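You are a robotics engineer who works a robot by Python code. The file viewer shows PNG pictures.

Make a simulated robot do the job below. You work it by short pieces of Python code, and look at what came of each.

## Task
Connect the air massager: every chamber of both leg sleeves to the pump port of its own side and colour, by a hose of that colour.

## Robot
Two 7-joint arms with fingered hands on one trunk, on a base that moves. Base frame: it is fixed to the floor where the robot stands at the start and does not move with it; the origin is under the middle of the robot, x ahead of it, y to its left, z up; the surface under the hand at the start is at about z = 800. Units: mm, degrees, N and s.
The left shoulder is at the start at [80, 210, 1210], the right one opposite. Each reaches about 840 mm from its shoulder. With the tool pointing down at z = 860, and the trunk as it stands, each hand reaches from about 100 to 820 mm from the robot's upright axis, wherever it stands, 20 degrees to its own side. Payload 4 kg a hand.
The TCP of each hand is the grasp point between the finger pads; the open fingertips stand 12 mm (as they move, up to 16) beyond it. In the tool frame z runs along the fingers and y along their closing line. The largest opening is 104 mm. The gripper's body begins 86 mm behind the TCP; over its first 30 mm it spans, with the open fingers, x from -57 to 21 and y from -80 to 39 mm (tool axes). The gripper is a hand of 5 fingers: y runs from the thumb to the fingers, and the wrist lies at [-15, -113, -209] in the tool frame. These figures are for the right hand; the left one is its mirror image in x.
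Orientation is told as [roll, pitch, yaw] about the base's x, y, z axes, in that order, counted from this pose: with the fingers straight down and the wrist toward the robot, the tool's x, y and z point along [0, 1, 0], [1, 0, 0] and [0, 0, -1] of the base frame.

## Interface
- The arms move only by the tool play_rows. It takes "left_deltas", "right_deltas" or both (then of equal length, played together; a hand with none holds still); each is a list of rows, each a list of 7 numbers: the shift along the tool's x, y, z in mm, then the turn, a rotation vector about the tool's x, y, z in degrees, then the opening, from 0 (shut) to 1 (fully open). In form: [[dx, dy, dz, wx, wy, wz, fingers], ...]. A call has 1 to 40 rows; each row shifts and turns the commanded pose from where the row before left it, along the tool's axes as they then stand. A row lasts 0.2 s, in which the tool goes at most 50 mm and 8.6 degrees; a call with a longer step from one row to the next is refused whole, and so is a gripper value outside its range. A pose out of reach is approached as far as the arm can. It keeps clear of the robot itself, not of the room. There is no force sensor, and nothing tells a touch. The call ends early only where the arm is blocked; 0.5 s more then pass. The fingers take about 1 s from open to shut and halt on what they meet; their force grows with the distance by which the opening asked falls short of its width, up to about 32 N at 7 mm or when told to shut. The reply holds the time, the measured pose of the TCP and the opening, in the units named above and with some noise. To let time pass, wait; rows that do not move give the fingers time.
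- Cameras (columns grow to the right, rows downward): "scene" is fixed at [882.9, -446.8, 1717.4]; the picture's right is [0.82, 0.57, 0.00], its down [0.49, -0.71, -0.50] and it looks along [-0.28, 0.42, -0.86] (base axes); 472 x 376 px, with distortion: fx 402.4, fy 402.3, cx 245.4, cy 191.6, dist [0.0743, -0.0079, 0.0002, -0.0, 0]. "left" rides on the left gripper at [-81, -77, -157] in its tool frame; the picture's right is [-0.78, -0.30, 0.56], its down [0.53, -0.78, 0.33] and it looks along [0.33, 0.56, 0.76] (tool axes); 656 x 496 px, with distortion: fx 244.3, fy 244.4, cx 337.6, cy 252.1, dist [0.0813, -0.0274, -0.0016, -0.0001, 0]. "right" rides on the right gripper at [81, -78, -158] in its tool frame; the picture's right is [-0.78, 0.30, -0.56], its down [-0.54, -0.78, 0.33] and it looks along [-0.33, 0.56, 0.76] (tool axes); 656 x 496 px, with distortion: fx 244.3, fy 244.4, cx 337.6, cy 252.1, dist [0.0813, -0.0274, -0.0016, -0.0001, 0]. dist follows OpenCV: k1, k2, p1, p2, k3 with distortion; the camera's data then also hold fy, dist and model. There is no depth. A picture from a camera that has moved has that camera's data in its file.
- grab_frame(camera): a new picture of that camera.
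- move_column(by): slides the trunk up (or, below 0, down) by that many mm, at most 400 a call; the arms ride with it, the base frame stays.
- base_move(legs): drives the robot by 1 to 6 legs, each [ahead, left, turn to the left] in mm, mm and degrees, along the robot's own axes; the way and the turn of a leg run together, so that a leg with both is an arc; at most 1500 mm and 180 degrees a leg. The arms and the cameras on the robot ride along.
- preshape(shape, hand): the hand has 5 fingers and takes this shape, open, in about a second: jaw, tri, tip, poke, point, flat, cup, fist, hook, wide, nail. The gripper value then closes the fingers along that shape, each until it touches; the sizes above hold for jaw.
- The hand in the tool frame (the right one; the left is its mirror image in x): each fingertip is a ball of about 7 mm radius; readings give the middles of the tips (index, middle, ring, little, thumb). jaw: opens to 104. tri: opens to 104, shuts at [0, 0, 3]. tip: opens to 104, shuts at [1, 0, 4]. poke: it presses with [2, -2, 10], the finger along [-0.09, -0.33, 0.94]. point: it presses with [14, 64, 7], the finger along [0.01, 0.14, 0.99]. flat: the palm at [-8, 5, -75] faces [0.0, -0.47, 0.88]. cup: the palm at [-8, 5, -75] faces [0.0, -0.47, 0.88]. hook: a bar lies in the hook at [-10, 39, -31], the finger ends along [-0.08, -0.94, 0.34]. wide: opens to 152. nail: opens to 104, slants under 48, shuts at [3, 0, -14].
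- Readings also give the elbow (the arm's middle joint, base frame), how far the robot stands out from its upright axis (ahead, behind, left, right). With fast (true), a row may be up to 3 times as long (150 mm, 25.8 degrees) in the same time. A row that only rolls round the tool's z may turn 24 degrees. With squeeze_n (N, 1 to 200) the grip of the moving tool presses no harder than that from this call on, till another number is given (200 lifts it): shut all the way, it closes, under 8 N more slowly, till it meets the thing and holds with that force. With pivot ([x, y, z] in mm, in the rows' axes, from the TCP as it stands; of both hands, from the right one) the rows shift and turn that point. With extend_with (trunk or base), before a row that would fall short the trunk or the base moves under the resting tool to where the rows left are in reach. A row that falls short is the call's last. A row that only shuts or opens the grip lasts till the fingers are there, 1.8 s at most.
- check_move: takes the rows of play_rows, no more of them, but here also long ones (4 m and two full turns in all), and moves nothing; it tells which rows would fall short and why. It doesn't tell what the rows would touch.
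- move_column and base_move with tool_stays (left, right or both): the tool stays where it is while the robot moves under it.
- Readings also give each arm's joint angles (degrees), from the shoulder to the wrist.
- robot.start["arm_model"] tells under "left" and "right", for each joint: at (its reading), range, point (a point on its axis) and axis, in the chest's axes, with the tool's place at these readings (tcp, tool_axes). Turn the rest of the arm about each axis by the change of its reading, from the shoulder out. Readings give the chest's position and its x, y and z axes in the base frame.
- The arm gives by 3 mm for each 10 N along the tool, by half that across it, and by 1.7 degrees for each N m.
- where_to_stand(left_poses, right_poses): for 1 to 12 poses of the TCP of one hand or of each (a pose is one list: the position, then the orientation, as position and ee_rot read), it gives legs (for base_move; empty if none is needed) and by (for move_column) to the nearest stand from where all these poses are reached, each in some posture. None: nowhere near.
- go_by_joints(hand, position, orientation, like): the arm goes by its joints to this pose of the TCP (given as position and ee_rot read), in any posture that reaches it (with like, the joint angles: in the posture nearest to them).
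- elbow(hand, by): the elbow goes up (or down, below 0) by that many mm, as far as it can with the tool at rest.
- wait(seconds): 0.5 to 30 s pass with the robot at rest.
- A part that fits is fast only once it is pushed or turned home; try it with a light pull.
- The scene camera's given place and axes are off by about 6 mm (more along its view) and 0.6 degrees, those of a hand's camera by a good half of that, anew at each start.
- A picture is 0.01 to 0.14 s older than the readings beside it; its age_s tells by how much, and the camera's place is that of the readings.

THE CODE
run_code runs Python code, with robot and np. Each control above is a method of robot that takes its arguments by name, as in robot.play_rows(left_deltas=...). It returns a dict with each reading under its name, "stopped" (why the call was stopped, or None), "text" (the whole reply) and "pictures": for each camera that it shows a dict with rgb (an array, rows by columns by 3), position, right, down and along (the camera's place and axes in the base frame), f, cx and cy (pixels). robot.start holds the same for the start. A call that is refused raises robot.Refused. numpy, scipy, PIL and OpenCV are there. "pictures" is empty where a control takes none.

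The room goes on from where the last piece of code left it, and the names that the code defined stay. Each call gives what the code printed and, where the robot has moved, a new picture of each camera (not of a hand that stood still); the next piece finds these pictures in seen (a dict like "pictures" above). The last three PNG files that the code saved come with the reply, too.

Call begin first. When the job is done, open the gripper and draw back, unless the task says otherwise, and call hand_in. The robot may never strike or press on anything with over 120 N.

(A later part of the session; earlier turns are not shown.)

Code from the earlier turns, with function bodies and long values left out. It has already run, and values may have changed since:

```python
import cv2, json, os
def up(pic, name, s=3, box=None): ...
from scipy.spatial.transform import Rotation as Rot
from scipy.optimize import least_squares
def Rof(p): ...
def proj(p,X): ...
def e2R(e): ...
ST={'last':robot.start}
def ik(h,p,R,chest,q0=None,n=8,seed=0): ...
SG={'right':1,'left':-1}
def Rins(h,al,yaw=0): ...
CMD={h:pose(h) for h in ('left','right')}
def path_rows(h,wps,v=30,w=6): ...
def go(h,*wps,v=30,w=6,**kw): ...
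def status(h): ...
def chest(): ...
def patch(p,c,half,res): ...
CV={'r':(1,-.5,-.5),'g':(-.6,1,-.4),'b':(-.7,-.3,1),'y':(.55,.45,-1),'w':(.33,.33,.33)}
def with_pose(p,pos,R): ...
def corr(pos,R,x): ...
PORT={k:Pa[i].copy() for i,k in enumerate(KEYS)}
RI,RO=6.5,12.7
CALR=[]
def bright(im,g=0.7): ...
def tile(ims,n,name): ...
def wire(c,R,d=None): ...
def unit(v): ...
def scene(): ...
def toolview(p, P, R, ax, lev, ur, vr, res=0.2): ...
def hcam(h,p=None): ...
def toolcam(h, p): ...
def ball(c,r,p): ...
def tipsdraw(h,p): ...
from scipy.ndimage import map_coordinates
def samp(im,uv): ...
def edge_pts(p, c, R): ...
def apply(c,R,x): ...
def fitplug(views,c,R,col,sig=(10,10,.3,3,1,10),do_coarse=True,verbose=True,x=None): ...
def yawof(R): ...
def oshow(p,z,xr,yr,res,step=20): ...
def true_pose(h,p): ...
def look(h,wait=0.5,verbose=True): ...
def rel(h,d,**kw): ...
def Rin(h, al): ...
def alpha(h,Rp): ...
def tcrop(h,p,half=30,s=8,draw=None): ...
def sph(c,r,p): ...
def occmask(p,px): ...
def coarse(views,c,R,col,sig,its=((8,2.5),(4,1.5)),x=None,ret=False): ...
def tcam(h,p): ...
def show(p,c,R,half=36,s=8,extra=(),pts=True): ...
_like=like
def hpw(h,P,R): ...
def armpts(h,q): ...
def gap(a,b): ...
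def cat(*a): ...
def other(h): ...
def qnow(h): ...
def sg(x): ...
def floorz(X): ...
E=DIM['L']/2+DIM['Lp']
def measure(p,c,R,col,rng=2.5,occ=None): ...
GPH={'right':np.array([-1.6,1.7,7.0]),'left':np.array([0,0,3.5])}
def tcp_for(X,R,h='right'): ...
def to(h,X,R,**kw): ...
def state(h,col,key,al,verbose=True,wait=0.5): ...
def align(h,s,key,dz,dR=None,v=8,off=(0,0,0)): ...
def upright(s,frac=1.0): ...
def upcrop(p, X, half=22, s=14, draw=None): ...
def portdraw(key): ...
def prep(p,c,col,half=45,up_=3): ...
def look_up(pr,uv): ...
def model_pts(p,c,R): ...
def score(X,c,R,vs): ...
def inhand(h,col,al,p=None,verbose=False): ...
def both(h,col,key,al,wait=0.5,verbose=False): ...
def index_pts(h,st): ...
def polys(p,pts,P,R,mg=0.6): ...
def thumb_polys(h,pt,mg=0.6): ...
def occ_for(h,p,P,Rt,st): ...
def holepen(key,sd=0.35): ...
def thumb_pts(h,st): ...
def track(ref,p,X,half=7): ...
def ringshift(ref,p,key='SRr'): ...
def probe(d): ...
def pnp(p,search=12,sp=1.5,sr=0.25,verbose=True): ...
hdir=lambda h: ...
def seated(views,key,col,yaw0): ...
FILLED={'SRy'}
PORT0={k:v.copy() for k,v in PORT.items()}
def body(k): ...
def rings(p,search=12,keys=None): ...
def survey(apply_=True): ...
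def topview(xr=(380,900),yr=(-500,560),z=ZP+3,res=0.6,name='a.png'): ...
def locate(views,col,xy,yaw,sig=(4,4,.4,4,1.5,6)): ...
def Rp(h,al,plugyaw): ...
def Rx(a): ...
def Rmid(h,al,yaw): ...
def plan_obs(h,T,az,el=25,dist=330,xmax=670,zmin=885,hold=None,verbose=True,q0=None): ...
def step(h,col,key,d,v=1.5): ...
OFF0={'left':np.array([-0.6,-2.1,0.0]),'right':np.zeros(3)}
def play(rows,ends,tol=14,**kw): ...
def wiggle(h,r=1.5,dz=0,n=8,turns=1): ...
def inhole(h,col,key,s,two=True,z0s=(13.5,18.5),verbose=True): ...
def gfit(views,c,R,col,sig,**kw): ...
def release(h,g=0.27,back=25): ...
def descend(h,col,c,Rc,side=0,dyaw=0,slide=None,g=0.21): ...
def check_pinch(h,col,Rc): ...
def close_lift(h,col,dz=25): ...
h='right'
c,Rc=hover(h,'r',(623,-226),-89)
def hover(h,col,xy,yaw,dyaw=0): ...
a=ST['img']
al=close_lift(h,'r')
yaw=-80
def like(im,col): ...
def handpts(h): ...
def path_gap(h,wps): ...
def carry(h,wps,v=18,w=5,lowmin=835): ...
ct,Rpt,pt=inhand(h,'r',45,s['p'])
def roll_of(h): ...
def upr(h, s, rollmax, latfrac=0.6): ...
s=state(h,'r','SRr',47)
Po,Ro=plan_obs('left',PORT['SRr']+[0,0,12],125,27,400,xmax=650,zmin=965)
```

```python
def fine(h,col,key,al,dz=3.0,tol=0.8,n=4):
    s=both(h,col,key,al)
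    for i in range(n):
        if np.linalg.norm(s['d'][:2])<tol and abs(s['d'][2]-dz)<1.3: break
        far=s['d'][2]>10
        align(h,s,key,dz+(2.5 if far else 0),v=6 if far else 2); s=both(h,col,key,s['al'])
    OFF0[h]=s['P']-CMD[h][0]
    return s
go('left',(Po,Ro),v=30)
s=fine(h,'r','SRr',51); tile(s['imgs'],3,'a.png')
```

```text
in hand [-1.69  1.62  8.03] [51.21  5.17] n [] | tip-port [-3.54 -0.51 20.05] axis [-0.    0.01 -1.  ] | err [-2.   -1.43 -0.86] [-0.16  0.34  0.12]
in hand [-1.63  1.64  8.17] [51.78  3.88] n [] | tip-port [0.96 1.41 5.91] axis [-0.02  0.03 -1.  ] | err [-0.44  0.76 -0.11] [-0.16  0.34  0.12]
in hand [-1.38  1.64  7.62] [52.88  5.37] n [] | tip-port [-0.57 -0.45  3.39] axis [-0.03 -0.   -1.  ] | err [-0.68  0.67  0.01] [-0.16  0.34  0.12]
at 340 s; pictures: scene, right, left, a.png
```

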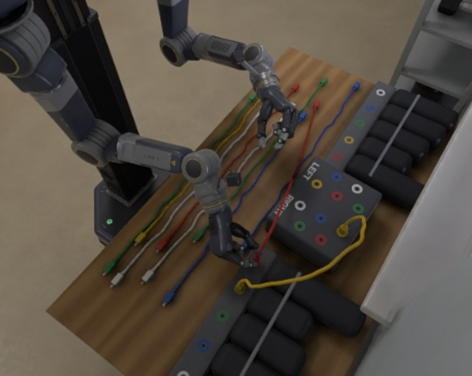

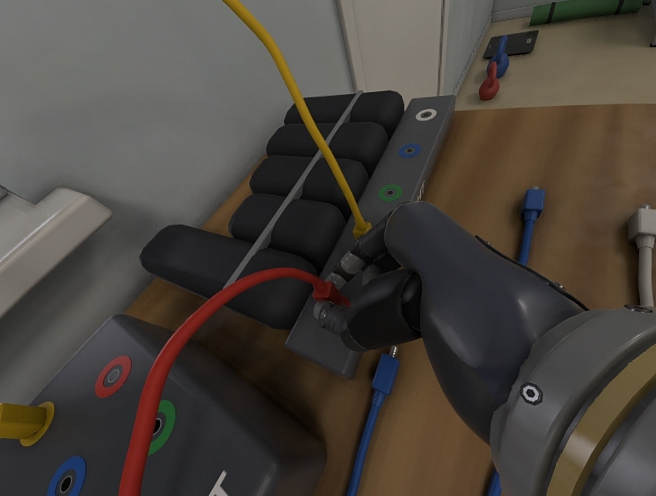

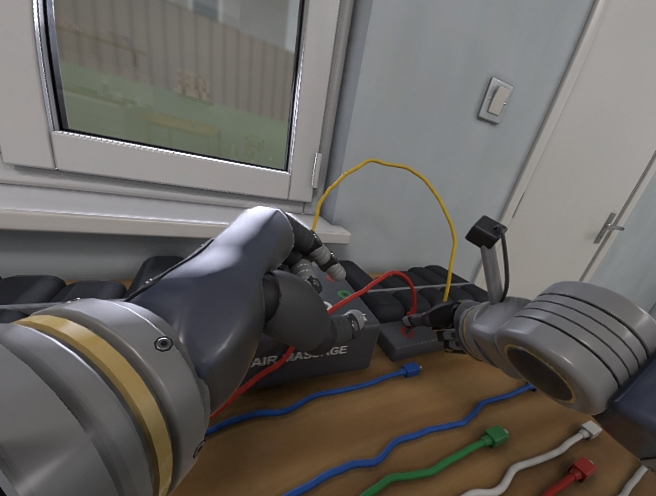

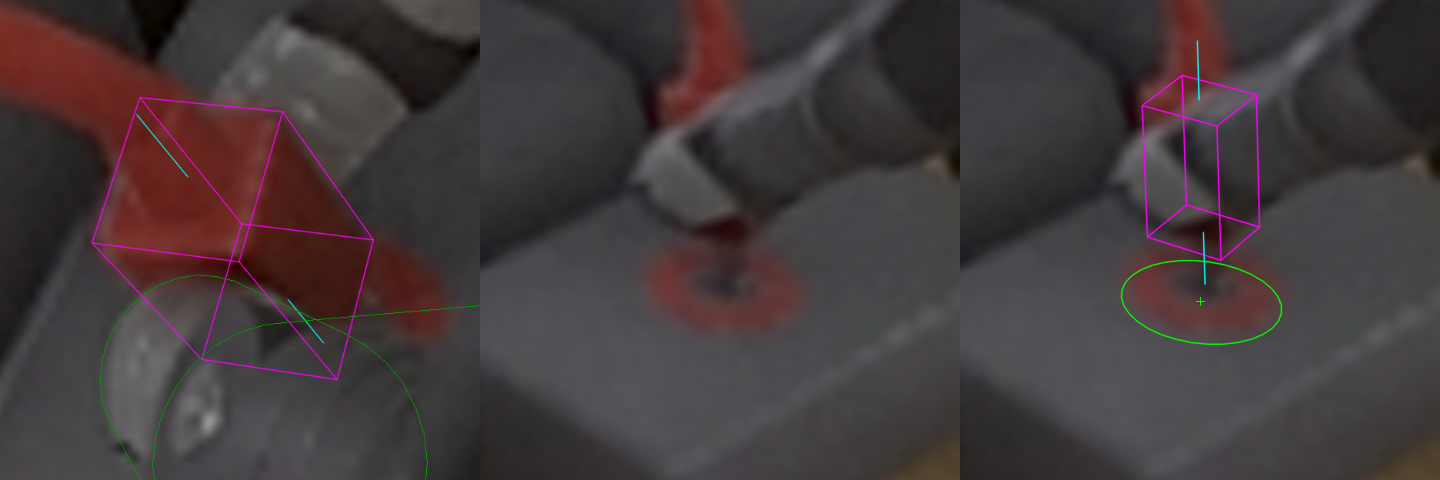

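```python
ANG=np.linspace(0,2*np.pi,72,endpoint=False); UV=np.c_[np.cos(ANG),np.sin(ANG)]
def find_arc(p,c,col,search=8):
    res=0.5; half=search+19; im,X,Y,ok=patch(p,c,half,res)
    if ok.mean()<0.6: return None
    s=(im@np.array(CV[col],np.float32)).astype(np.float32); s=cv2.GaussianBlur(s,(0,0),1.0); lk=like(im,'Y' if col=='y' else col).astype(np.float32)
    gx=-cv2.Sobel(s,cv2.CV_32F,0,1)/8/res; gy=-cv2.Sobel(s,cv2.CV_32F,1,0)/8/res; m=np.hypot(gx,gy)+3; ux,uy=gx/m*ok,gy/m*ok
    def at(A,x,y): return map_coordinates(A,[(X[0,0]-x)/res,(Y[0,0]-y)/res],order=1,mode='nearest')
    g=np.arange(-search,search+.01,0.75); CX,CY=np.meshgrid(c[0]+g,c[1]+g,indexing='ij'); px=CX[...,None]+RO*UV[:,0]; py=CY[...,None]+RO*UV[:,1]
    v=np.clip(-(at(ux,px,py)*UV[:,0]+at(uy,px,py)*UV[:,1]),0,1)**3*at(lk,px-2.5*UV[:,0],py-2.5*UV[:,1]); V=v.mean(-1); i=np.unravel_index(V.argmax(),V.shape)
    if V.max()<0.12: return None
    c0=np.array([CX[i],CY[i]]); rs=np.arange(RO-2.5,RO+2.51,.25)
    for it in range(2):
        px=c0[0]+UV[:,0,None]*rs; py=c0[1]+UV[:,1,None]*rs; GX,GY=at(gx,px,py),at(gy,px,py); gr=-(GX*UV[:,0,None]+GY*UV[:,1,None]); j=gr.argmax(1); a=np.arange(72); pk=gr[a,j]
        w=np.clip(gr-0.6*pk[:,None],0,None); r=(w*rs).sum(1)/(w.sum(1)+1e-9); E_=c0+UV*r[:,None]
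        inn=at(s,*(c0+UV*(RO-3)).T); out=at(s,*(c0+UV*(RO+3)).T)
        good=(j>0)&(j<len(rs)-1)&(pk>2)&(pk/np.hypot(GX[a,j],GY[a,j]).clip(1e-6)>0.9)&(at(lk,*(c0+UV*(RO-3)).T)>0.5)&(at(ok.astype(np.float32),*(c0+UV*(RO+3)).T)>.99)
        if good.sum()<22: return None
        good&=(inn-out)>0.55*np.median((inn-out)[good])
        o=least_squares(lambda t:np.r_[np.linalg.norm(E_[good]-t[:2],axis=1)-t[2],(t[2]-RO)*1.5],[*c0,RO],loss='cauchy',f_scale=0.3); c0=o.x[:2]
    inl=np.abs(o.fun[:-1])<0.55; U=UV[good][inl]
    if inl.sum()<24: return None
    ev=np.linalg.eigvalsh(np.c_[U,np.ones(len(U))].T@np.c_[U,np.ones(len(U))]+np.diag([0,0,2.25]))[0]
    if ev<2.5: return None
    return dict(uv=proj(p,[c0[0],c0[1],c[2]]),xy=c0,n=int(inl.sum()),ro=o.x[2],arc=True,ev=ev)
_rings=rings
def rings(p,search=12,keys=None):
    out=_rings(p,search,keys)
    if p['cam']=='scene': return out
    H,W=p['rgb'].shape[:2]
    for k in keys or PORT:
        u=proj(p,PORT[k])
        if k in out or not(8<u[0]<W-8 and 8<u[1]<H-8): continue
        v=p['position']-PORT[k]
        if np.linalg.norm(v)>520 or v[2]/np.linalg.norm(v)<0.3: continue
        d=find_arc(p,PORT[k],k[2],min(search,9))
        if d: out[k]=d
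    return out
def pnp(p,search=12,sp=1.5,sr=0.25,verbose=True):
    rs=rings(p,search); pos,R=p['position'],Rof(p); s=np.array([sp]*3+[sr]*3)
    while rs:
        X=np.array([PORT[k] for k in rs]); uv=np.array([d['uv'] for d in rs.values()]); sd=np.array([0.3 if d.get('arc') else 0.12 for d in rs.values()])[:,None]
        def f(x): return np.r_[((proj(with_pose(p,*corr(pos,R,x)),X)-uv)/sd).ravel(),x/s]
        o=least_squares(f,np.zeros(6),loss='soft_l1',f_scale=2); e=np.linalg.norm(o.fun[:-6].reshape(-1,2),axis=1)
        if e.max()>6 and len(rs)>2: k=list(rs)[e.argmax()]; print('  (dropped',k,round(float(e.max()*sd[e.argmax(),0]),1),'px)'); del rs[k]; continue
        q=with_pose(p,*corr(pos,R,o.x)); q['nr']=len(rs)
        if verbose: print('pnp',p['cam'],' '.join(k+('~' if d.get('arc') else '') for k,d in rs.items()),'shift',q['position']-pos,'rot',o.x[3:],'rms',round(float(np.std(o.fun[:-6].reshape(-1,2)*sd)),2))
        return q
    if verbose: print('pnp: no rings')
    return p
for q in (s['p'],s['po'],seen['left'] and CALR[3],CALR[20]):
    out=[]
    for k in PORT:
        u=proj(q,PORT[k])
        if 8<u[0]<648 and 8<u[1]<488:
            d=find_arc(q,PORT[k],k[2]); ref_=PORT[k] if 'st' in q and q['st']['time']>200 else PORT0[k]
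            if d: out.append('%s(%.1f,%.1f n%d)'%(k,*(d['xy']-ref_[:2]),d['n']))
    print(q['cam'],' '.join(out))
```

```text
right PRy(0.1,0.1 n53) PRr(0.1,-0.0 n72) PRb(-0.0,0.2 n42) SRg(-0.0,-0.0 n72) SRb(-0.0,-0.0 n72) SRw(0.1,0.0 n71)
left PRg(4.1,-4.9 n30) SRr(2.1,-3.1 n44)
right PLw(-0.0,-0.0 n72) PLg(0.1,-0.0 n72) PLr(0.0,0.0 n72) PLb(-0.0,0.0 n50) PLy(-0.1,-0.0 n72) PRy(0.1,0.0 n72) PRr(0.0,0.0 n72) PRb(0.0,0.0 n72) PRg(-0.0,0.0 n72) PRw(-0.1,-0.0 n72) SRw(0.0,-0.0 n72)
left PLw(-0.0,0.1 n72) PLg(-0.0,-0.0 n72) PLr(-0.0,0.0 n72) PLb(-0.0,0.0 n72) PLy(-0.0,-0.0 n72) PRy(0.0,0.0 n72) PRr(0.1,-0.0 n72) PRb(0.0,0.0 n72) PRg(0.0,-0.0 n72) PRw(-0.0,0.0 n72) SLr(0.1,-0.1 n72) SLy(0.1,-0.0 n72)
at 340 s; pictures: none, as the robot has not moved
```

```python
def push(h,col,key,s=None,first=True,maxgive=11,n=9):
    ims=[]; last=None
    if first: d=np.r_[-0.6*s['d'][:2],-3.0-s['d'][2]]
    else: d=np.r_[-0.7*(s['hc']-PORT[key])[:2],-1.0]
    for i in range(n):
        s=step(h,col,key,d,v=2); ims.append(s['himgs']); c=(s['hc']-PORT[key])[:2]; g=s['gap']
        if g<0.7 and s['push']>5: break
        if g>9.6 and s['push']>3.5: print('not in the hole?'); break
        lat=np.clip(-0.7*c,-2,2)
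        if s['push']>maxgive-1.5:
            if last is not None and last-g<0.5:
                print('  wiggle'); rel(h,np.r_[lat,3],v=2); wiggle(h,1.2); d=np.array([0,0,-1.0]); last=None; continue
            dz=-1.0
        else: dz=-min(3.5,maxgive-s['push']) if np.linalg.norm(c)<1.6 else -1.2
        d=np.r_[lat,dz]; last=g
    sel=[ims[0],ims[len(ims)//2],ims[-1]] if len(ims)>2 else ims
    tile(sum(sel,[]),3,'a.png'); return s
s=push(h,'r','SRr',s)
```

```text
in hole: gap 9.8 centre [ 0.22 -0.47] in hand [0.06 1.52 5.64] cands [(0.422, 9.8), (0.418, 7.7)]
   pinch-port [ 0.23 -0.45 20.2 ] give [ 0.28 -0.14  0.28]
in hole: gap 8.3 centre [ 0.2  -0.67] in hand [-0.03  1.57  5.9 ] cands [(0.416, 8.3), (0.414, 7.6)]
   pinch-port [ 0.07 -0.64 18.91] give [ 0.26 -0.67  2.49]
in hole: gap 8.1 centre [ 0.16 -0.66] in hand [0.96 1.61 4.93] cands [(0.416, 8.1), (0.412, 4.6)]
   pinch-port [ 0.15 -0.44 17.32] give [ 0.44 -0.92  4.36]
in hole: gap 7.5 centre [ 0.29 -0.34] in hand [1.39 1.61 4.66] cands [(0.413, 7.5), (0.407, 4.3)]
   pinch-port [ 0.24 -0.09 16.17] give [ 0.61 -1.02  6.7 ]
in hole: gap 2.7 centre [-0.25 -0.51] in hand [0.88 2.11 5.7 ] cands [(0.394, 2.7), (0.393, 3.3)]
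   pinch-port [-0.88  0.04 12.47] give [-0.29 -1.12  6.5 ]
in hole: gap 3.3 centre [-0.84 -0.12] in hand [1.7  1.88 4.7 ] cands [(0.398, 3.3), (0.398, 3.0)]
   pinch-port [-1.16  0.37 11.83] give [-0.77 -1.14  9.34]
in hole: gap 4.2 centre [-1.1   0.07] in hand [2.27 1.42 3.75] cands [(0.415, 4.2), (0.413, 2.6)]
   pinch-port [-0.95  0.27 11.69] give [-1.16 -1.32 10.85]
  wiggle
in hole: gap 4.2 centre [-0.59  0.53] in hand [1.71 1.16 3.62] cands [(0.402, 4.2), (0.401, 2.8)]
   pinch-port [ 0.04  0.54 11.95] give [-0.92 -1.01  9.13]
in hole: gap 3.9 centre [-0.62  0.66] in hand [1.57 1.12 3.62] cands [(0.402, 3.9), (0.401, 2.1)]
   pinch-port [ 0.11  0.63 11.76] give [-1.27 -0.54 10.8 ]
  wiggle
at 358 s; pictures: scene, right, a.png
```

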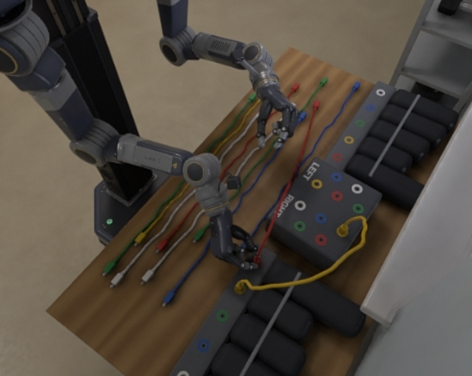

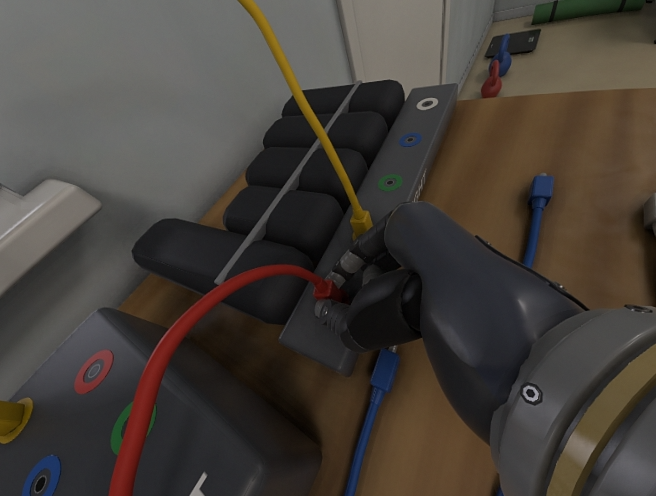

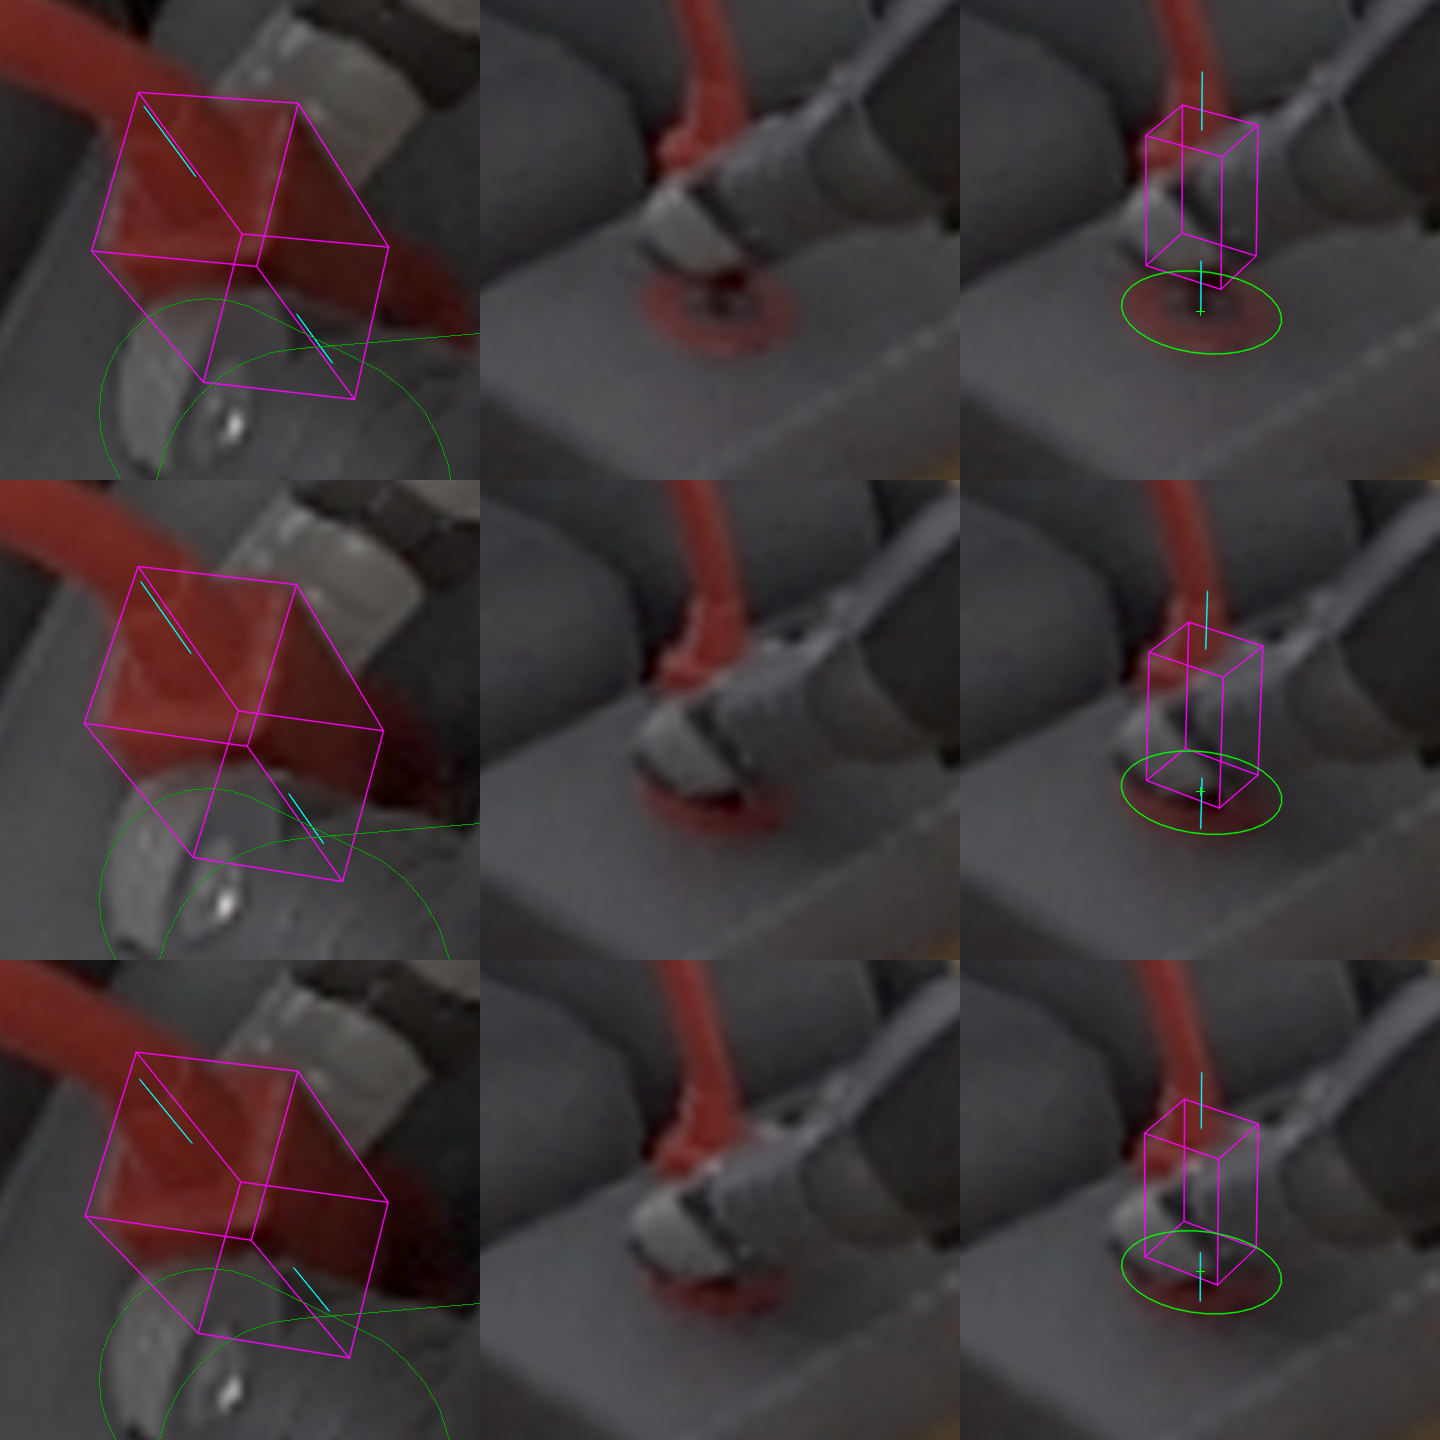

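```python
def finish(h,col,key,pull=2.0):
    p=look(h,verbose=False); P,Rt=true_pose(h,p); gv=P[2]-CMD[h][0][2]-OFF0[h][2]; z0=(P+Rt@GPH[h]-PORT[key])[2]
    rel(h,[0,0,gv+1.2+pull],v=3); p=look(h,verbose=False); P,Rt=true_pose(h,p); g2=P[2]-CMD[h][0][2]-OFF0[h][2]
    print('pull test: pinch %.1f -> %.1f, give %.1f -> %.1f'%(z0,(P+Rt@GPH[h]-PORT[key])[2],gv,g2))
    rel(h,[0,0,-pull-1.5],v=2); yaw=np.degrees(np.arctan2(Rt[1,1],Rt[0,1])); release(h); FILLED.add(key); YAW[key]=yaw
    p=look(h); po=look(other(h),wait=0); c,R=seated([p,po],key,col,[yaw]); X=PORT[key]+[0,0,14]
    tile([upcrop(q,X,24,10,d) for q in (p,po) for d in (None,wire(c,R)+portdraw(key))],4,'b.png')
YAW={'SRy':-85,'PRy':68}
finish(h,'r','SRr')
```

```text
pull test: pinch 12.1 -> 13.7, give 8.2 -> -1.5
pnp right PRr PRb SRg SRb SRw PRy~ SRr~ SRy~ shift [ 1.45 -0.13 -1.19] rot [ 0.07 -0.04 -0.03] rms 0.05
right true tcp [ 648.14 -168.5   901.91] [ 51.2    5.71 -79.13] off [-0.58 -0.5  -0.85]
pnp left PRg~ SRr~ SRy~ shift [-0.76  1.48 -1.06] rot [-0.27 -0.1  -0.13] rms 0.14
left true tcp [614.63  56.81 979.16] [-58.7  -27.94   2.6 ] off [-1.24  1.26 -2.85]
SRr gap 0.6 centre [0.57 0.19] axis [-0.01 -0.01 -1.  ] score 0.47
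at 365 s; pictures: scene, right, b.png
```

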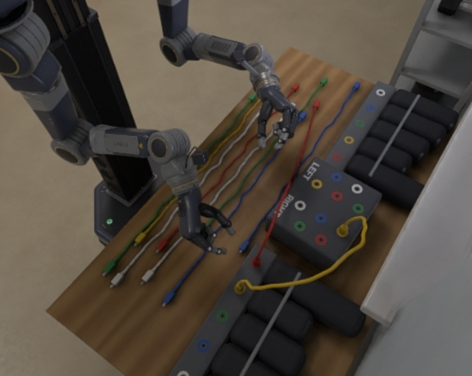

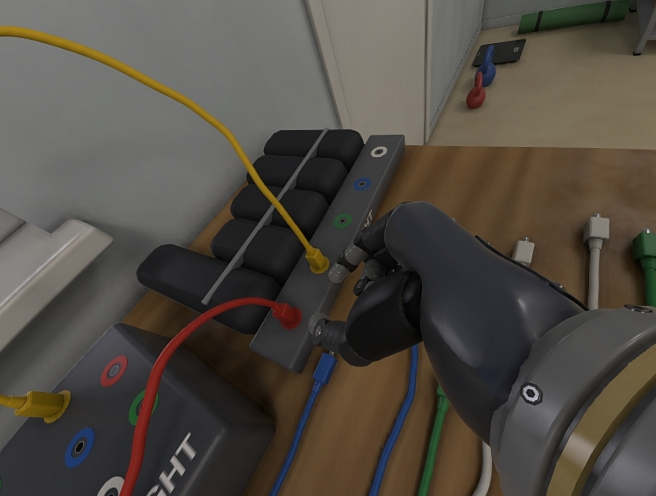

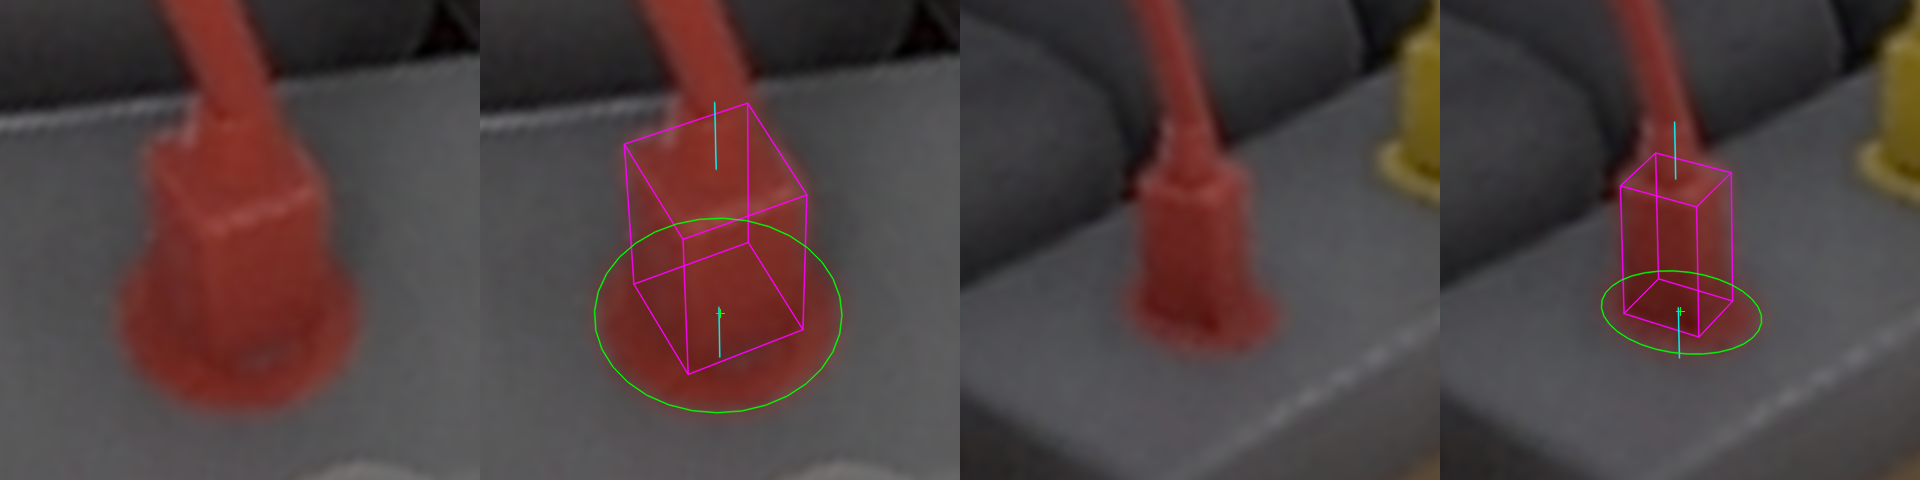

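```python
go('right',([600,-240,960],Rins('right',42,-45)),([610,-300,930],Rins('right',42,-20)),v=30,w=7); status('right')
h='left'; go(h,([590,200,1010],e2R([-20,-15,0])),v=30,w=7)
c,Rc=hover(h,'r',(590,378),104)
```

```text
right [ 610.8 -298.4  930.2] [ 42.1   0.2 -19.8] w 31.1 q [ 13.6  25.8  36.4  94.7  35.  -94.5  -5.6] el [ 300.8 -186.9  934.6] err [0.8 1.6 0.2] [0.16 0.15 0.2 ]
pnp left SLy SLg SLw SLb~ shift [ 0.39 -3.41 -1.68] rot [0.32 0.13 0.11] rms 0.24
left true tcp [590.89 384.3  877.15] [49.71  0.02 13.2 ] off [ 2.46 -6.5  -3.39]
left [589.7 388.9 880.7] [49.7  0.  13.6] w 22.6 q [ 32.3  18.1 -47.6  94.8 -42.9 -87.7   6.1] el [244.6 308.  919.6] err [ 1.26 -1.9   0.17] [-0.29 -0.07 -0.4 ]
plug [590.26 377.46 802.6 ] yaw 102.0 roll 1.0 pitch 0.8 (0.67, 0.0)
at 375 s; pictures: scene, right, left, a.png
```

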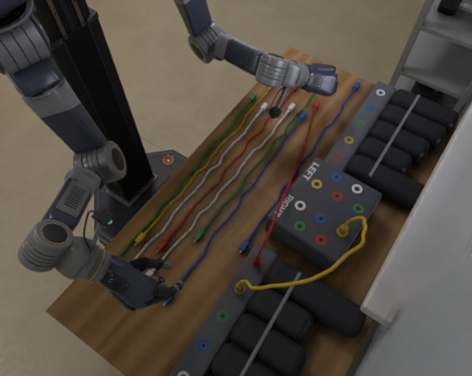

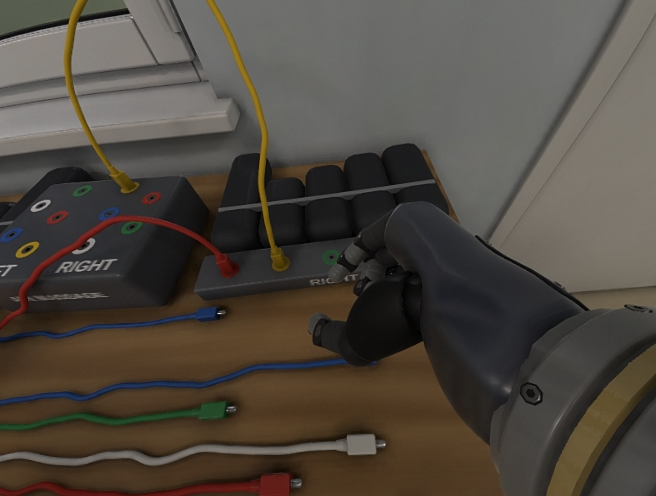

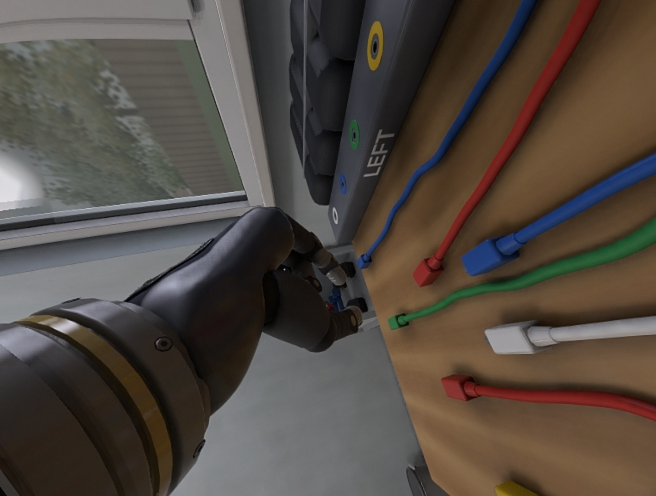

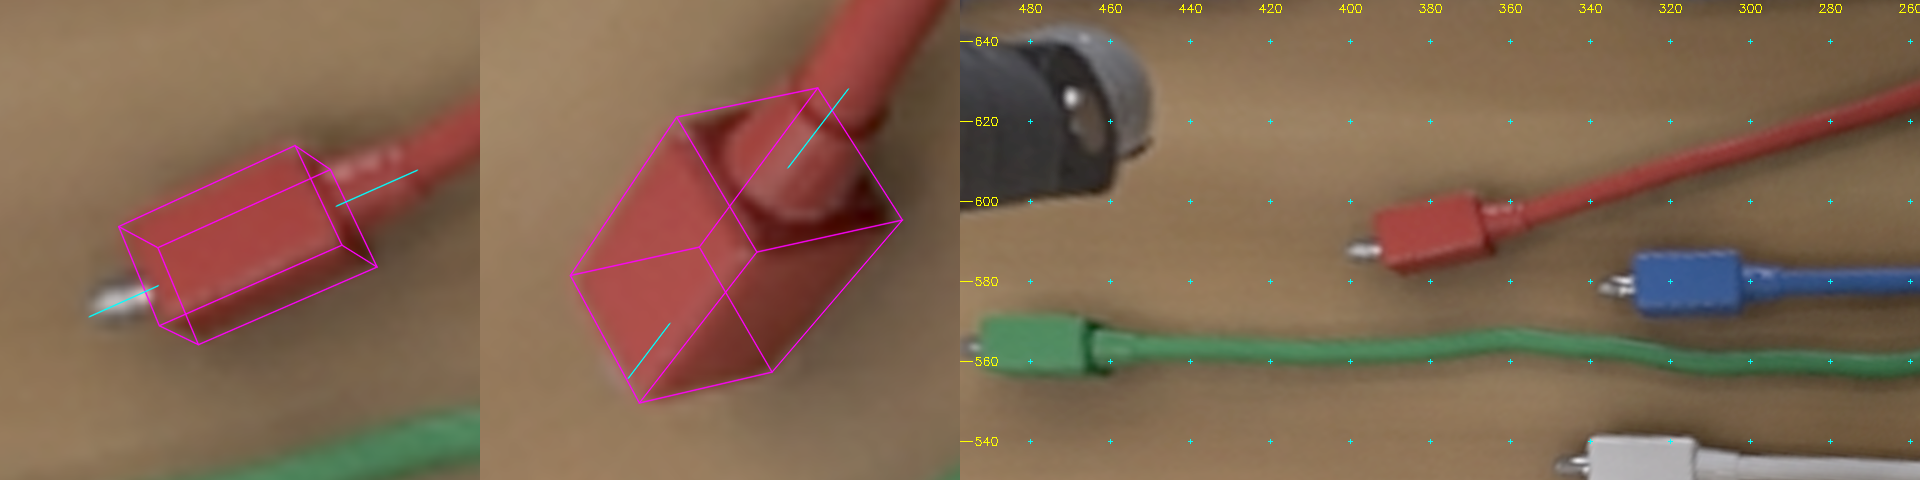

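```python
def pick(h,col,c,Rc,side=0,dyaw=0,slide=None,g=0.21):
    d=descend(h,col,c,Rc,side,dyaw,slide,g); a=ST['img']
    fix=np.array([d[0]-2.5 if abs(d[0]-2.5)>1.5 else 0,0,min(0,d[2]+1.8) if d[2]<-2.4 else 0])
    assert abs(d[0]-2.5)<7 and abs(d[1])<5.5 and d[2]>-7, 'pinch is off'
    if np.abs(fix).max()>0:
        rel(h,Rc@fix,v=2); d=check_pinch(h,col,Rc); a=ST['img']
        assert d[2]>-4.2, 'too high'
    al=close_lift(h,col); tile([a,ST['img2']],2,'a.png'); return al
al=pick(h,'r',c,Rc,side=2.5)
```

```text
plug from pinch (along, across, up) [ 3.62 -0.06 -2.18] (0.62, 0.0) err [ 2.05 -2.64  1.53] [-0.24  0.15 -0.22]
held [-1.37  0.05  0.61] [45.86 -2.46] (0.6, 0.0) [-1.1, 11.3, 3.9] [0.1, -11.5, 2.2]
at 382 s; pictures: scene, left, a.png
```

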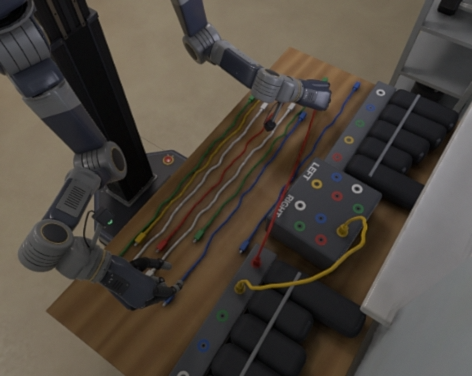

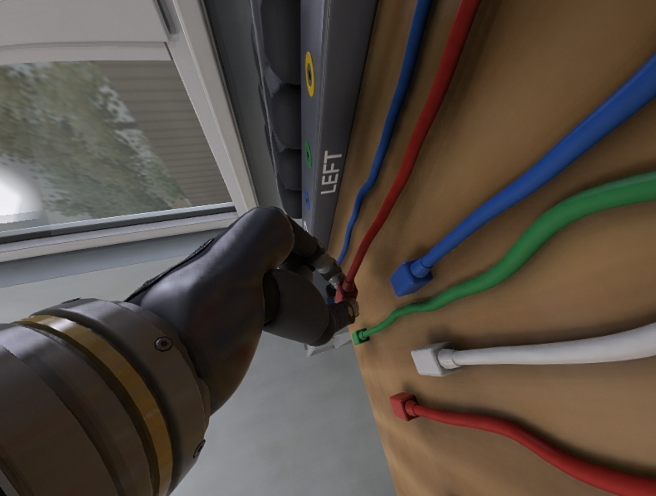

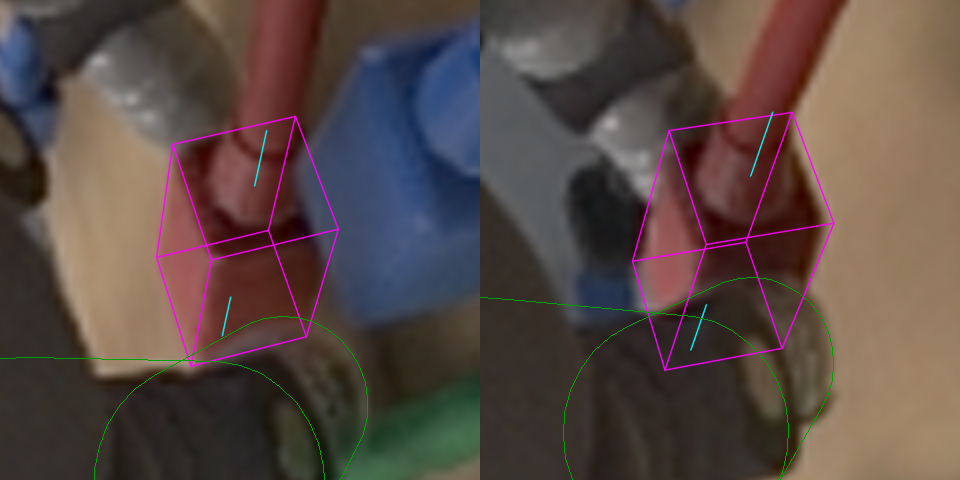

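```python
R=CMD[h][1]; R1=Rmid(h,42,60); R2=Rins(h,42,62)
print(ik(h,tcp_for(PORT['PRr']+[0,0,12],Rins(h,45,62),h),Rins(h,45,62),chest(),q0=[-25,60,-30,30,-28,-65,137],n=1))
carry(h,[([605,345,900],R),([680,240,1030],R1),([750,70,1100],R2),([805,-30,1040],R2)],lowmin=825)
s=state(h,'r','PRr',48); up(bright(hcam('right')['rgb']),'b.png',2)
```

```text
(array([-35.28,  56.3 ,  -2.54,  30.94, -49.16, -60.36, 130.04]), np.float64(0.02316424559340744), np.float64(28.93566303789857), array([ 381.17,  113.55, 1027.5 ]))
path gap, low 217 855
left [ 800.5  -31.2 1043.5] [-42.2   0.1  61.6] w 11.4 q [-28.3  63.8 -18.5  50.6 -28.7 -83.6 113.1] el [ 419.2  133.7 1060.4] err [-1.84 -1.94 -0.39] [-0.18 -0.13 -0.4 ]
pnp left PRr PRg PRw SLy SLg SLb SLw shift [-0.72  0.02  0.61] rot [-0.12 -0.14  0.04] rms 0.02
left true tcp [ 800.58  -31.7  1043.78] [-42.05   0.16  61.74] off [-1.76 -2.44 -0.11]
in hand [0.59 0.54 7.18] [43.21  2.52] n [] | tip-port [-13.56   9.06 135.13] axis [ 0.    0.05 -1.  ] | err [-2.14 -1.54 -0.49] [-0.18 -0.13 -0.4 ]
at 394 s; pictures: scene, left, b.png
```

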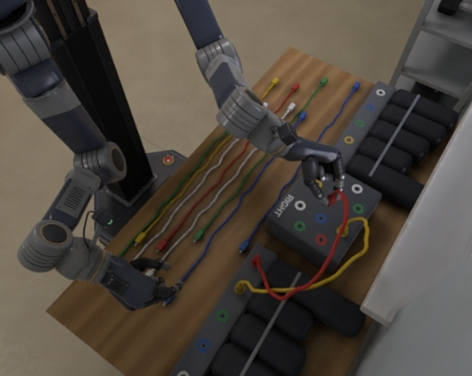

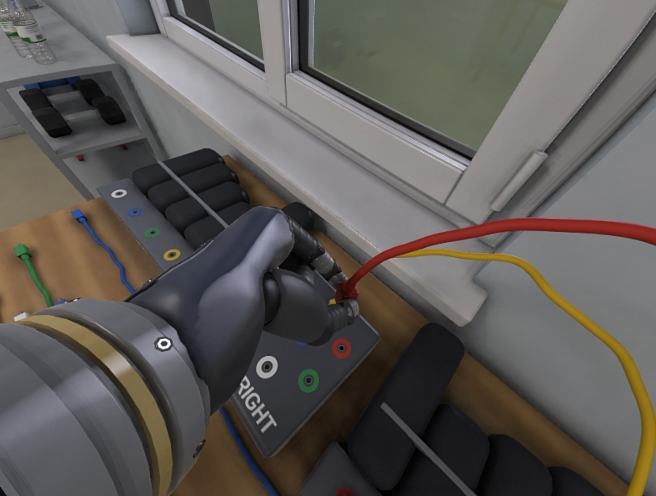

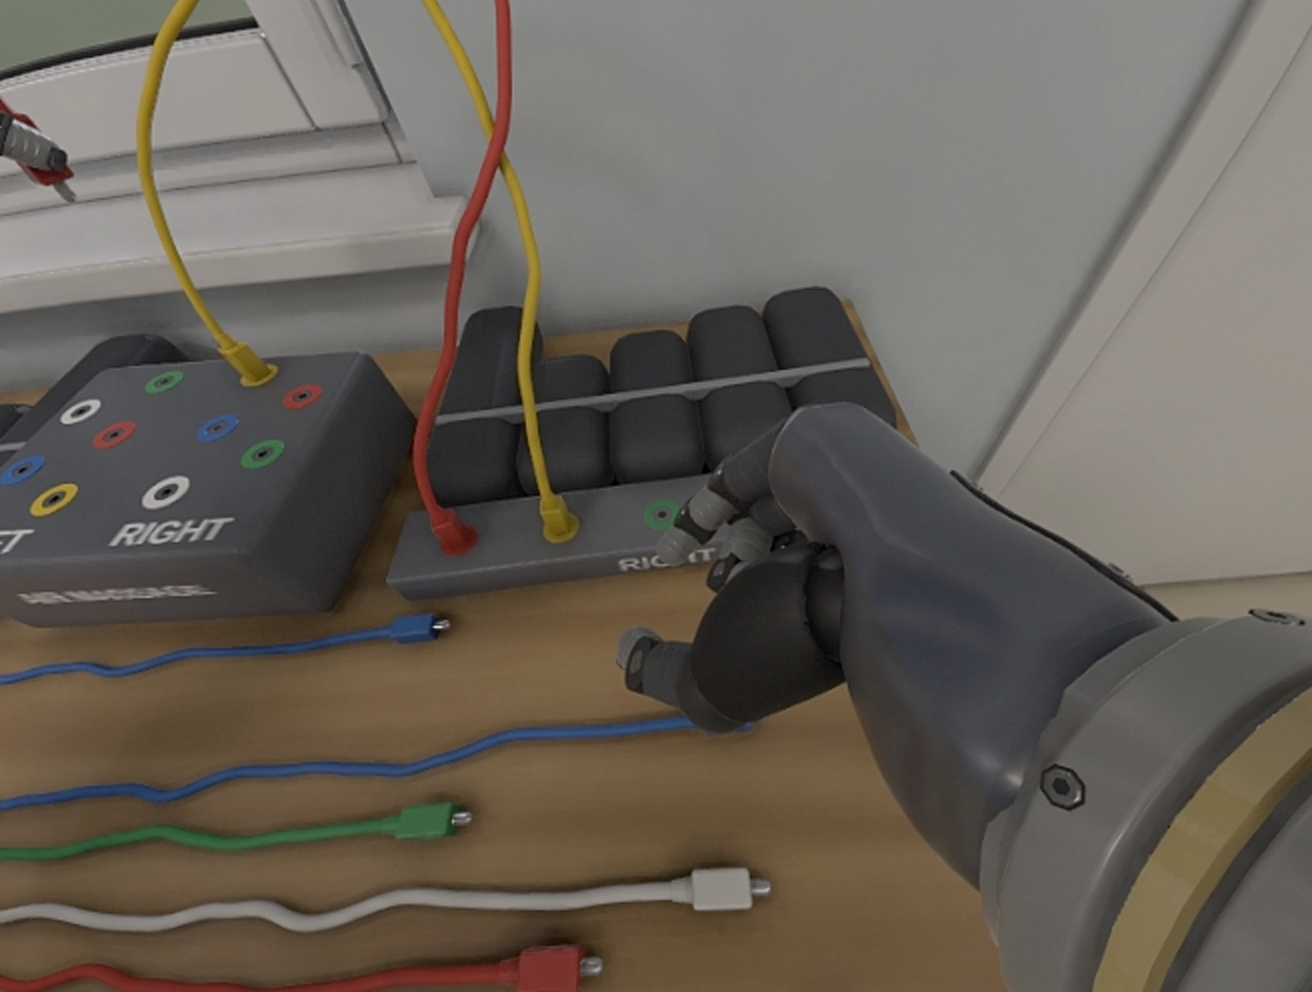

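```python
align(h,s,'PRr',50,upr(h,s,45),v=12); s=state(h,'r','PRr',45)
Po,Ro=plan_obs('right',PORT['PRr']+[0,0,12],-135,18,360); print(path_gap('right',[(Po,Ro)])); go('right',(Po,Ro),v=25)
align(h,s,'PRr',18,upr(h,s,45),v=10)
s=fine(h,'r','PRr',s['al']); status(h); tile(s['imgs'],3,'a.png')
```

```text
pnp left PRg SLr SLy SLg SLb SLw PRy~ shift [-0.52  0.63  1.23] rot [-0.13 -0.09 -0.03] rms 0.04
left true tcp [813.8  -41.47 960.44] [-43.17   1.47  61.83] off [-1.92 -4.04  1.73]
in hand [0.5  0.57 6.96] [44.42  1.65] n [] | tip-port [-0.8  -1.54 52.05] axis [-0.02  0.01 -1.  ] | err [-1.72 -3.87  1.59] [-0.14 -0.1  -0.28]
obs right [ 645. -254.  897.] [ 46.  -4. -17.] q [  7.  21.  36.  88.  41. -82. -10.] cost 2.8 dist 398 az -138 el 24 gap 162 low 884
(162, 921)
in hand [0.42 0.57 6.89] [44.1   1.03] n [] | tip-port [ 0.6  -0.53 18.3 ] axis [-0.   -0.01 -1.  ] | err [-1.   -3.55  3.43] [-0.09  0.16 -0.26]
in hand [-0.04  0.6   6.28] [43.92  0.98] n [] | tip-port [0.95 1.48 5.13] axis [-0.   -0.01 -1.  ] | err [ 1.2  -2.07  1.13] [-0.09  0.16 -0.26]
in hand [-0.84  0.59  5.9 ] [45.65  2.99] n [] | tip-port [-0.9   0.84  3.93] axis [-0.01  0.03 -1.  ] | err [ 0.05 -2.19  1.56] [-0.09  0.16 -0.26]
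in hand [-0.9   0.58  6.08] [46.71  0.76] n [] | tip-port [ 0.22 -0.47  3.11] axis [-0.05  0.01 -1.  ] | err [-0.45 -1.65  2.49] [-0.09  0.16 -0.26]
left [814.9 -39.  911.2] [-44.3   1.7  61.7] w 10.8 q [-29.3  56.9 -19.6  35.8 -32.9 -65.7 129.3] el [ 399.9  139.6 1029.2] err [-0.45 -1.65  2.49] [-0.09  0.16 -0.26]
at 404 s; pictures: scene, right, left, a.png
```

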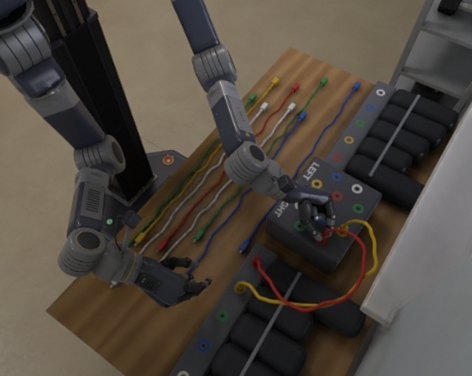

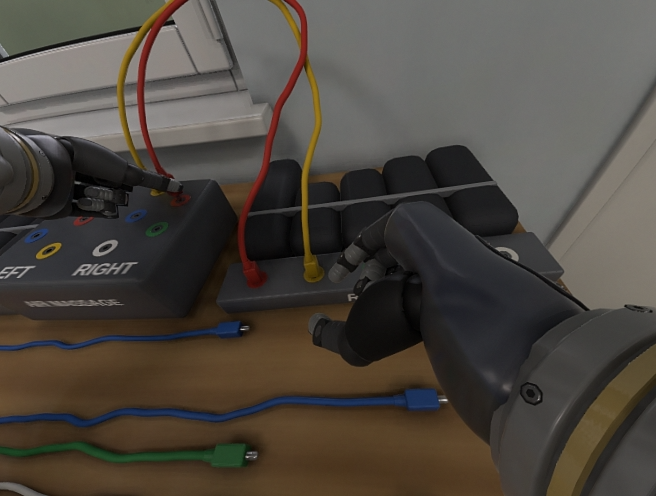

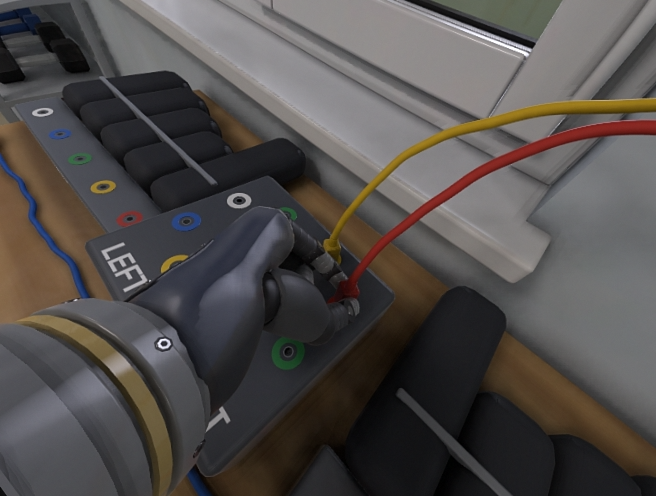

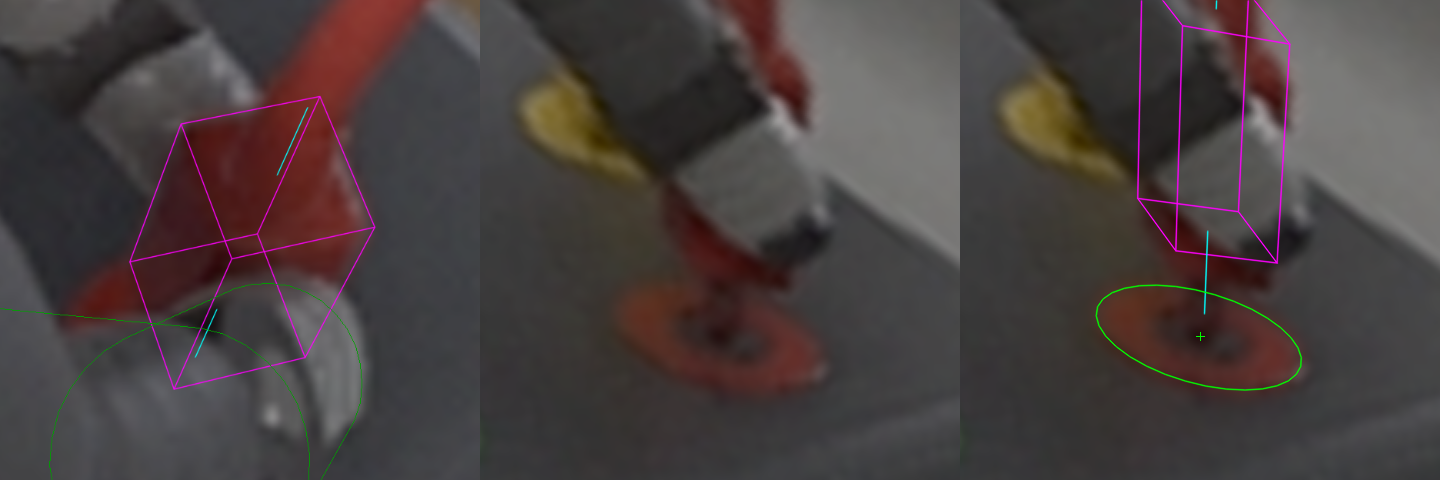

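```python
def push(h,col,key,s,offz,first=True,maxgive=10.5,n=10):
    # offz: height of the plug's centre above the pinch point, as measured in free air
    ims=[]; last=None; stall=0
    if first: d=np.r_[-0.6*s['d'][:2],-(s['P']+s['Rt']@GPH[h]-PORT[key])[2]-offz+E-3.5]
    else: d=np.r_[-0.7*(s['hc']-PORT[key])[:2],-1.0]
    for i in range(n):
        s=step(h,col,key,d,v=2); ims.append(s['himgs']); c=(s['hc']-PORT[key])[:2]
        g=(s['cw']-PORT[key])[2]+offz-12.5; print('   depth by hand: gap %.1f'%g)
        if g<0.6 and s['push']>7 and last is not None and last-g<1.2: print('HOME'); break
        if g>8.6 and s['push']>4: print('not in the hole?'); break
        lat=np.clip(-0.7*c,-2,2) if g>1.5 else np.zeros(2)
        if s['push']>maxgive-1.5:
            if last is not None and last-g<0.5:
                stall+=1
                if stall>2: print('stalled'); break
                print('  wiggle'); rel(h,np.r_[lat,3],v=2); wiggle(h,1.2); d=np.array([0,0,-1.0]); last=None; continue
            dz=-1.2
        else: dz=-min(3.5,maxgive-s['push']) if np.linalg.norm(c)<1.6 else -1.2
        d=np.r_[lat,dz]; last=g
    sel=[ims[0],ims[-1]] if len(ims)>1 else ims
    tile(sum(sel,[]),3,'a.png'); return s
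def offz_of(h,ct): return (CMD[h][1]@(np.array(ct)-GPH[h]))[2]
oz=offz_of(h,[0.5,0.57,6.96]); print(oz)
s=push(h,'r','PRr',s,oz)
```

```text
-1.5433980188327239
in hole: gap 7.0 centre [2.31 0.34] in hand [0.75 2.33 9.2 ] cands [(0.422, 7.0), (0.422, 7.2)]
   pinch-port [-1.14  0.34 22.87] give [-0.53 -0.29  2.12]
   depth by hand: gap 8.8
in hole: gap 6.7 centre [1.55 0.33] in hand [1.09 2.46 8.69] cands [(0.417, 6.7), (0.411, 8.6)]
   pinch-port [-1.45 -0.08 22.43] give [ 0.76 -0.48  2.86]
   depth by hand: gap 8.4
in hole: gap 5.5 centre [1.92 0.06] in hand [0.5  2.56 8.91] cands [(0.42, 5.5), (0.42, 5.7)]
   pinch-port [-1.64 -0.16 20.94] give [ 1.64 -0.34  4.87]
   depth by hand: gap 6.9
in hole: gap 6.1 centre [1.47 0.13] in hand [-0.03  2.29  8.18] cands [(0.419, 6.1), (0.419, 5.7)]
   pinch-port [-1.86  0.06 20.66] give [ 2.77 -0.07  5.78]
   depth by hand: gap 6.6
in hole: gap 4.8 centre [0.91 0.48] in hand [-0.17  2.46  8.35] cands [(0.408, 4.8), (0.408, 4.9)]
   pinch-port [-2.71  0.36 19.42] give [2.93 0.33 8.03]
   depth by hand: gap 5.4
in hole: gap 0.3 centre [0.74 0.54] in hand [0.28 2.63 8.77] cands [(0.391, 0.3), (0.371, 6.1)]
   pinch-port [-2.92  0.28 15.51] give [3.36 0.57 6.6 ]
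   depth by hand: gap 1.5
in hole: gap 0.1 centre [0.42 0.27] in hand [-0.15  2.58  8.58] cands [(0.384, 0.1), (0.372, 5.9)]
   pinch-port [-3.39  0.13 14.88] give [2.87 0.43 9.46]
   depth by hand: gap 0.8
in hole: gap 0.0 centre [0.09 0.03] in hand [-0.4   2.66  8.7 ] cands [(0.383, 0.0), (0.383, 0.1)]
   pinch-port [-3.99 -0.06 14.67] give [ 2.25  0.25 10.44]
   depth by hand: gap 0.6
  wiggle
in hole: gap -0.2 centre [ 0.17 -0.14] in hand [0.21 2.9  8.74] cands [(0.41, -0.2), (0.409, -0.2)]
   pinch-port [-3.66 -0.63 14.88] give [ 2.6  -0.33  8.65]
   depth by hand: gap 0.8
!! far from the aim left [ 3.59 -1.9  13.59] [-0.26 -1.   -0.23]
in hole: gap 0.0 centre [ 0.05 -0.16] in hand [0.14 2.78 8.13] cands [(0.388, 0.0), (0.388, 0.1)]
   pinch-port [-3.39 -0.73 14.65] give [ 2.87 -0.43 10.27]
   depth by hand: gap 0.6
  wiggle
at 422 s; pictures: scene, left, a.png
```

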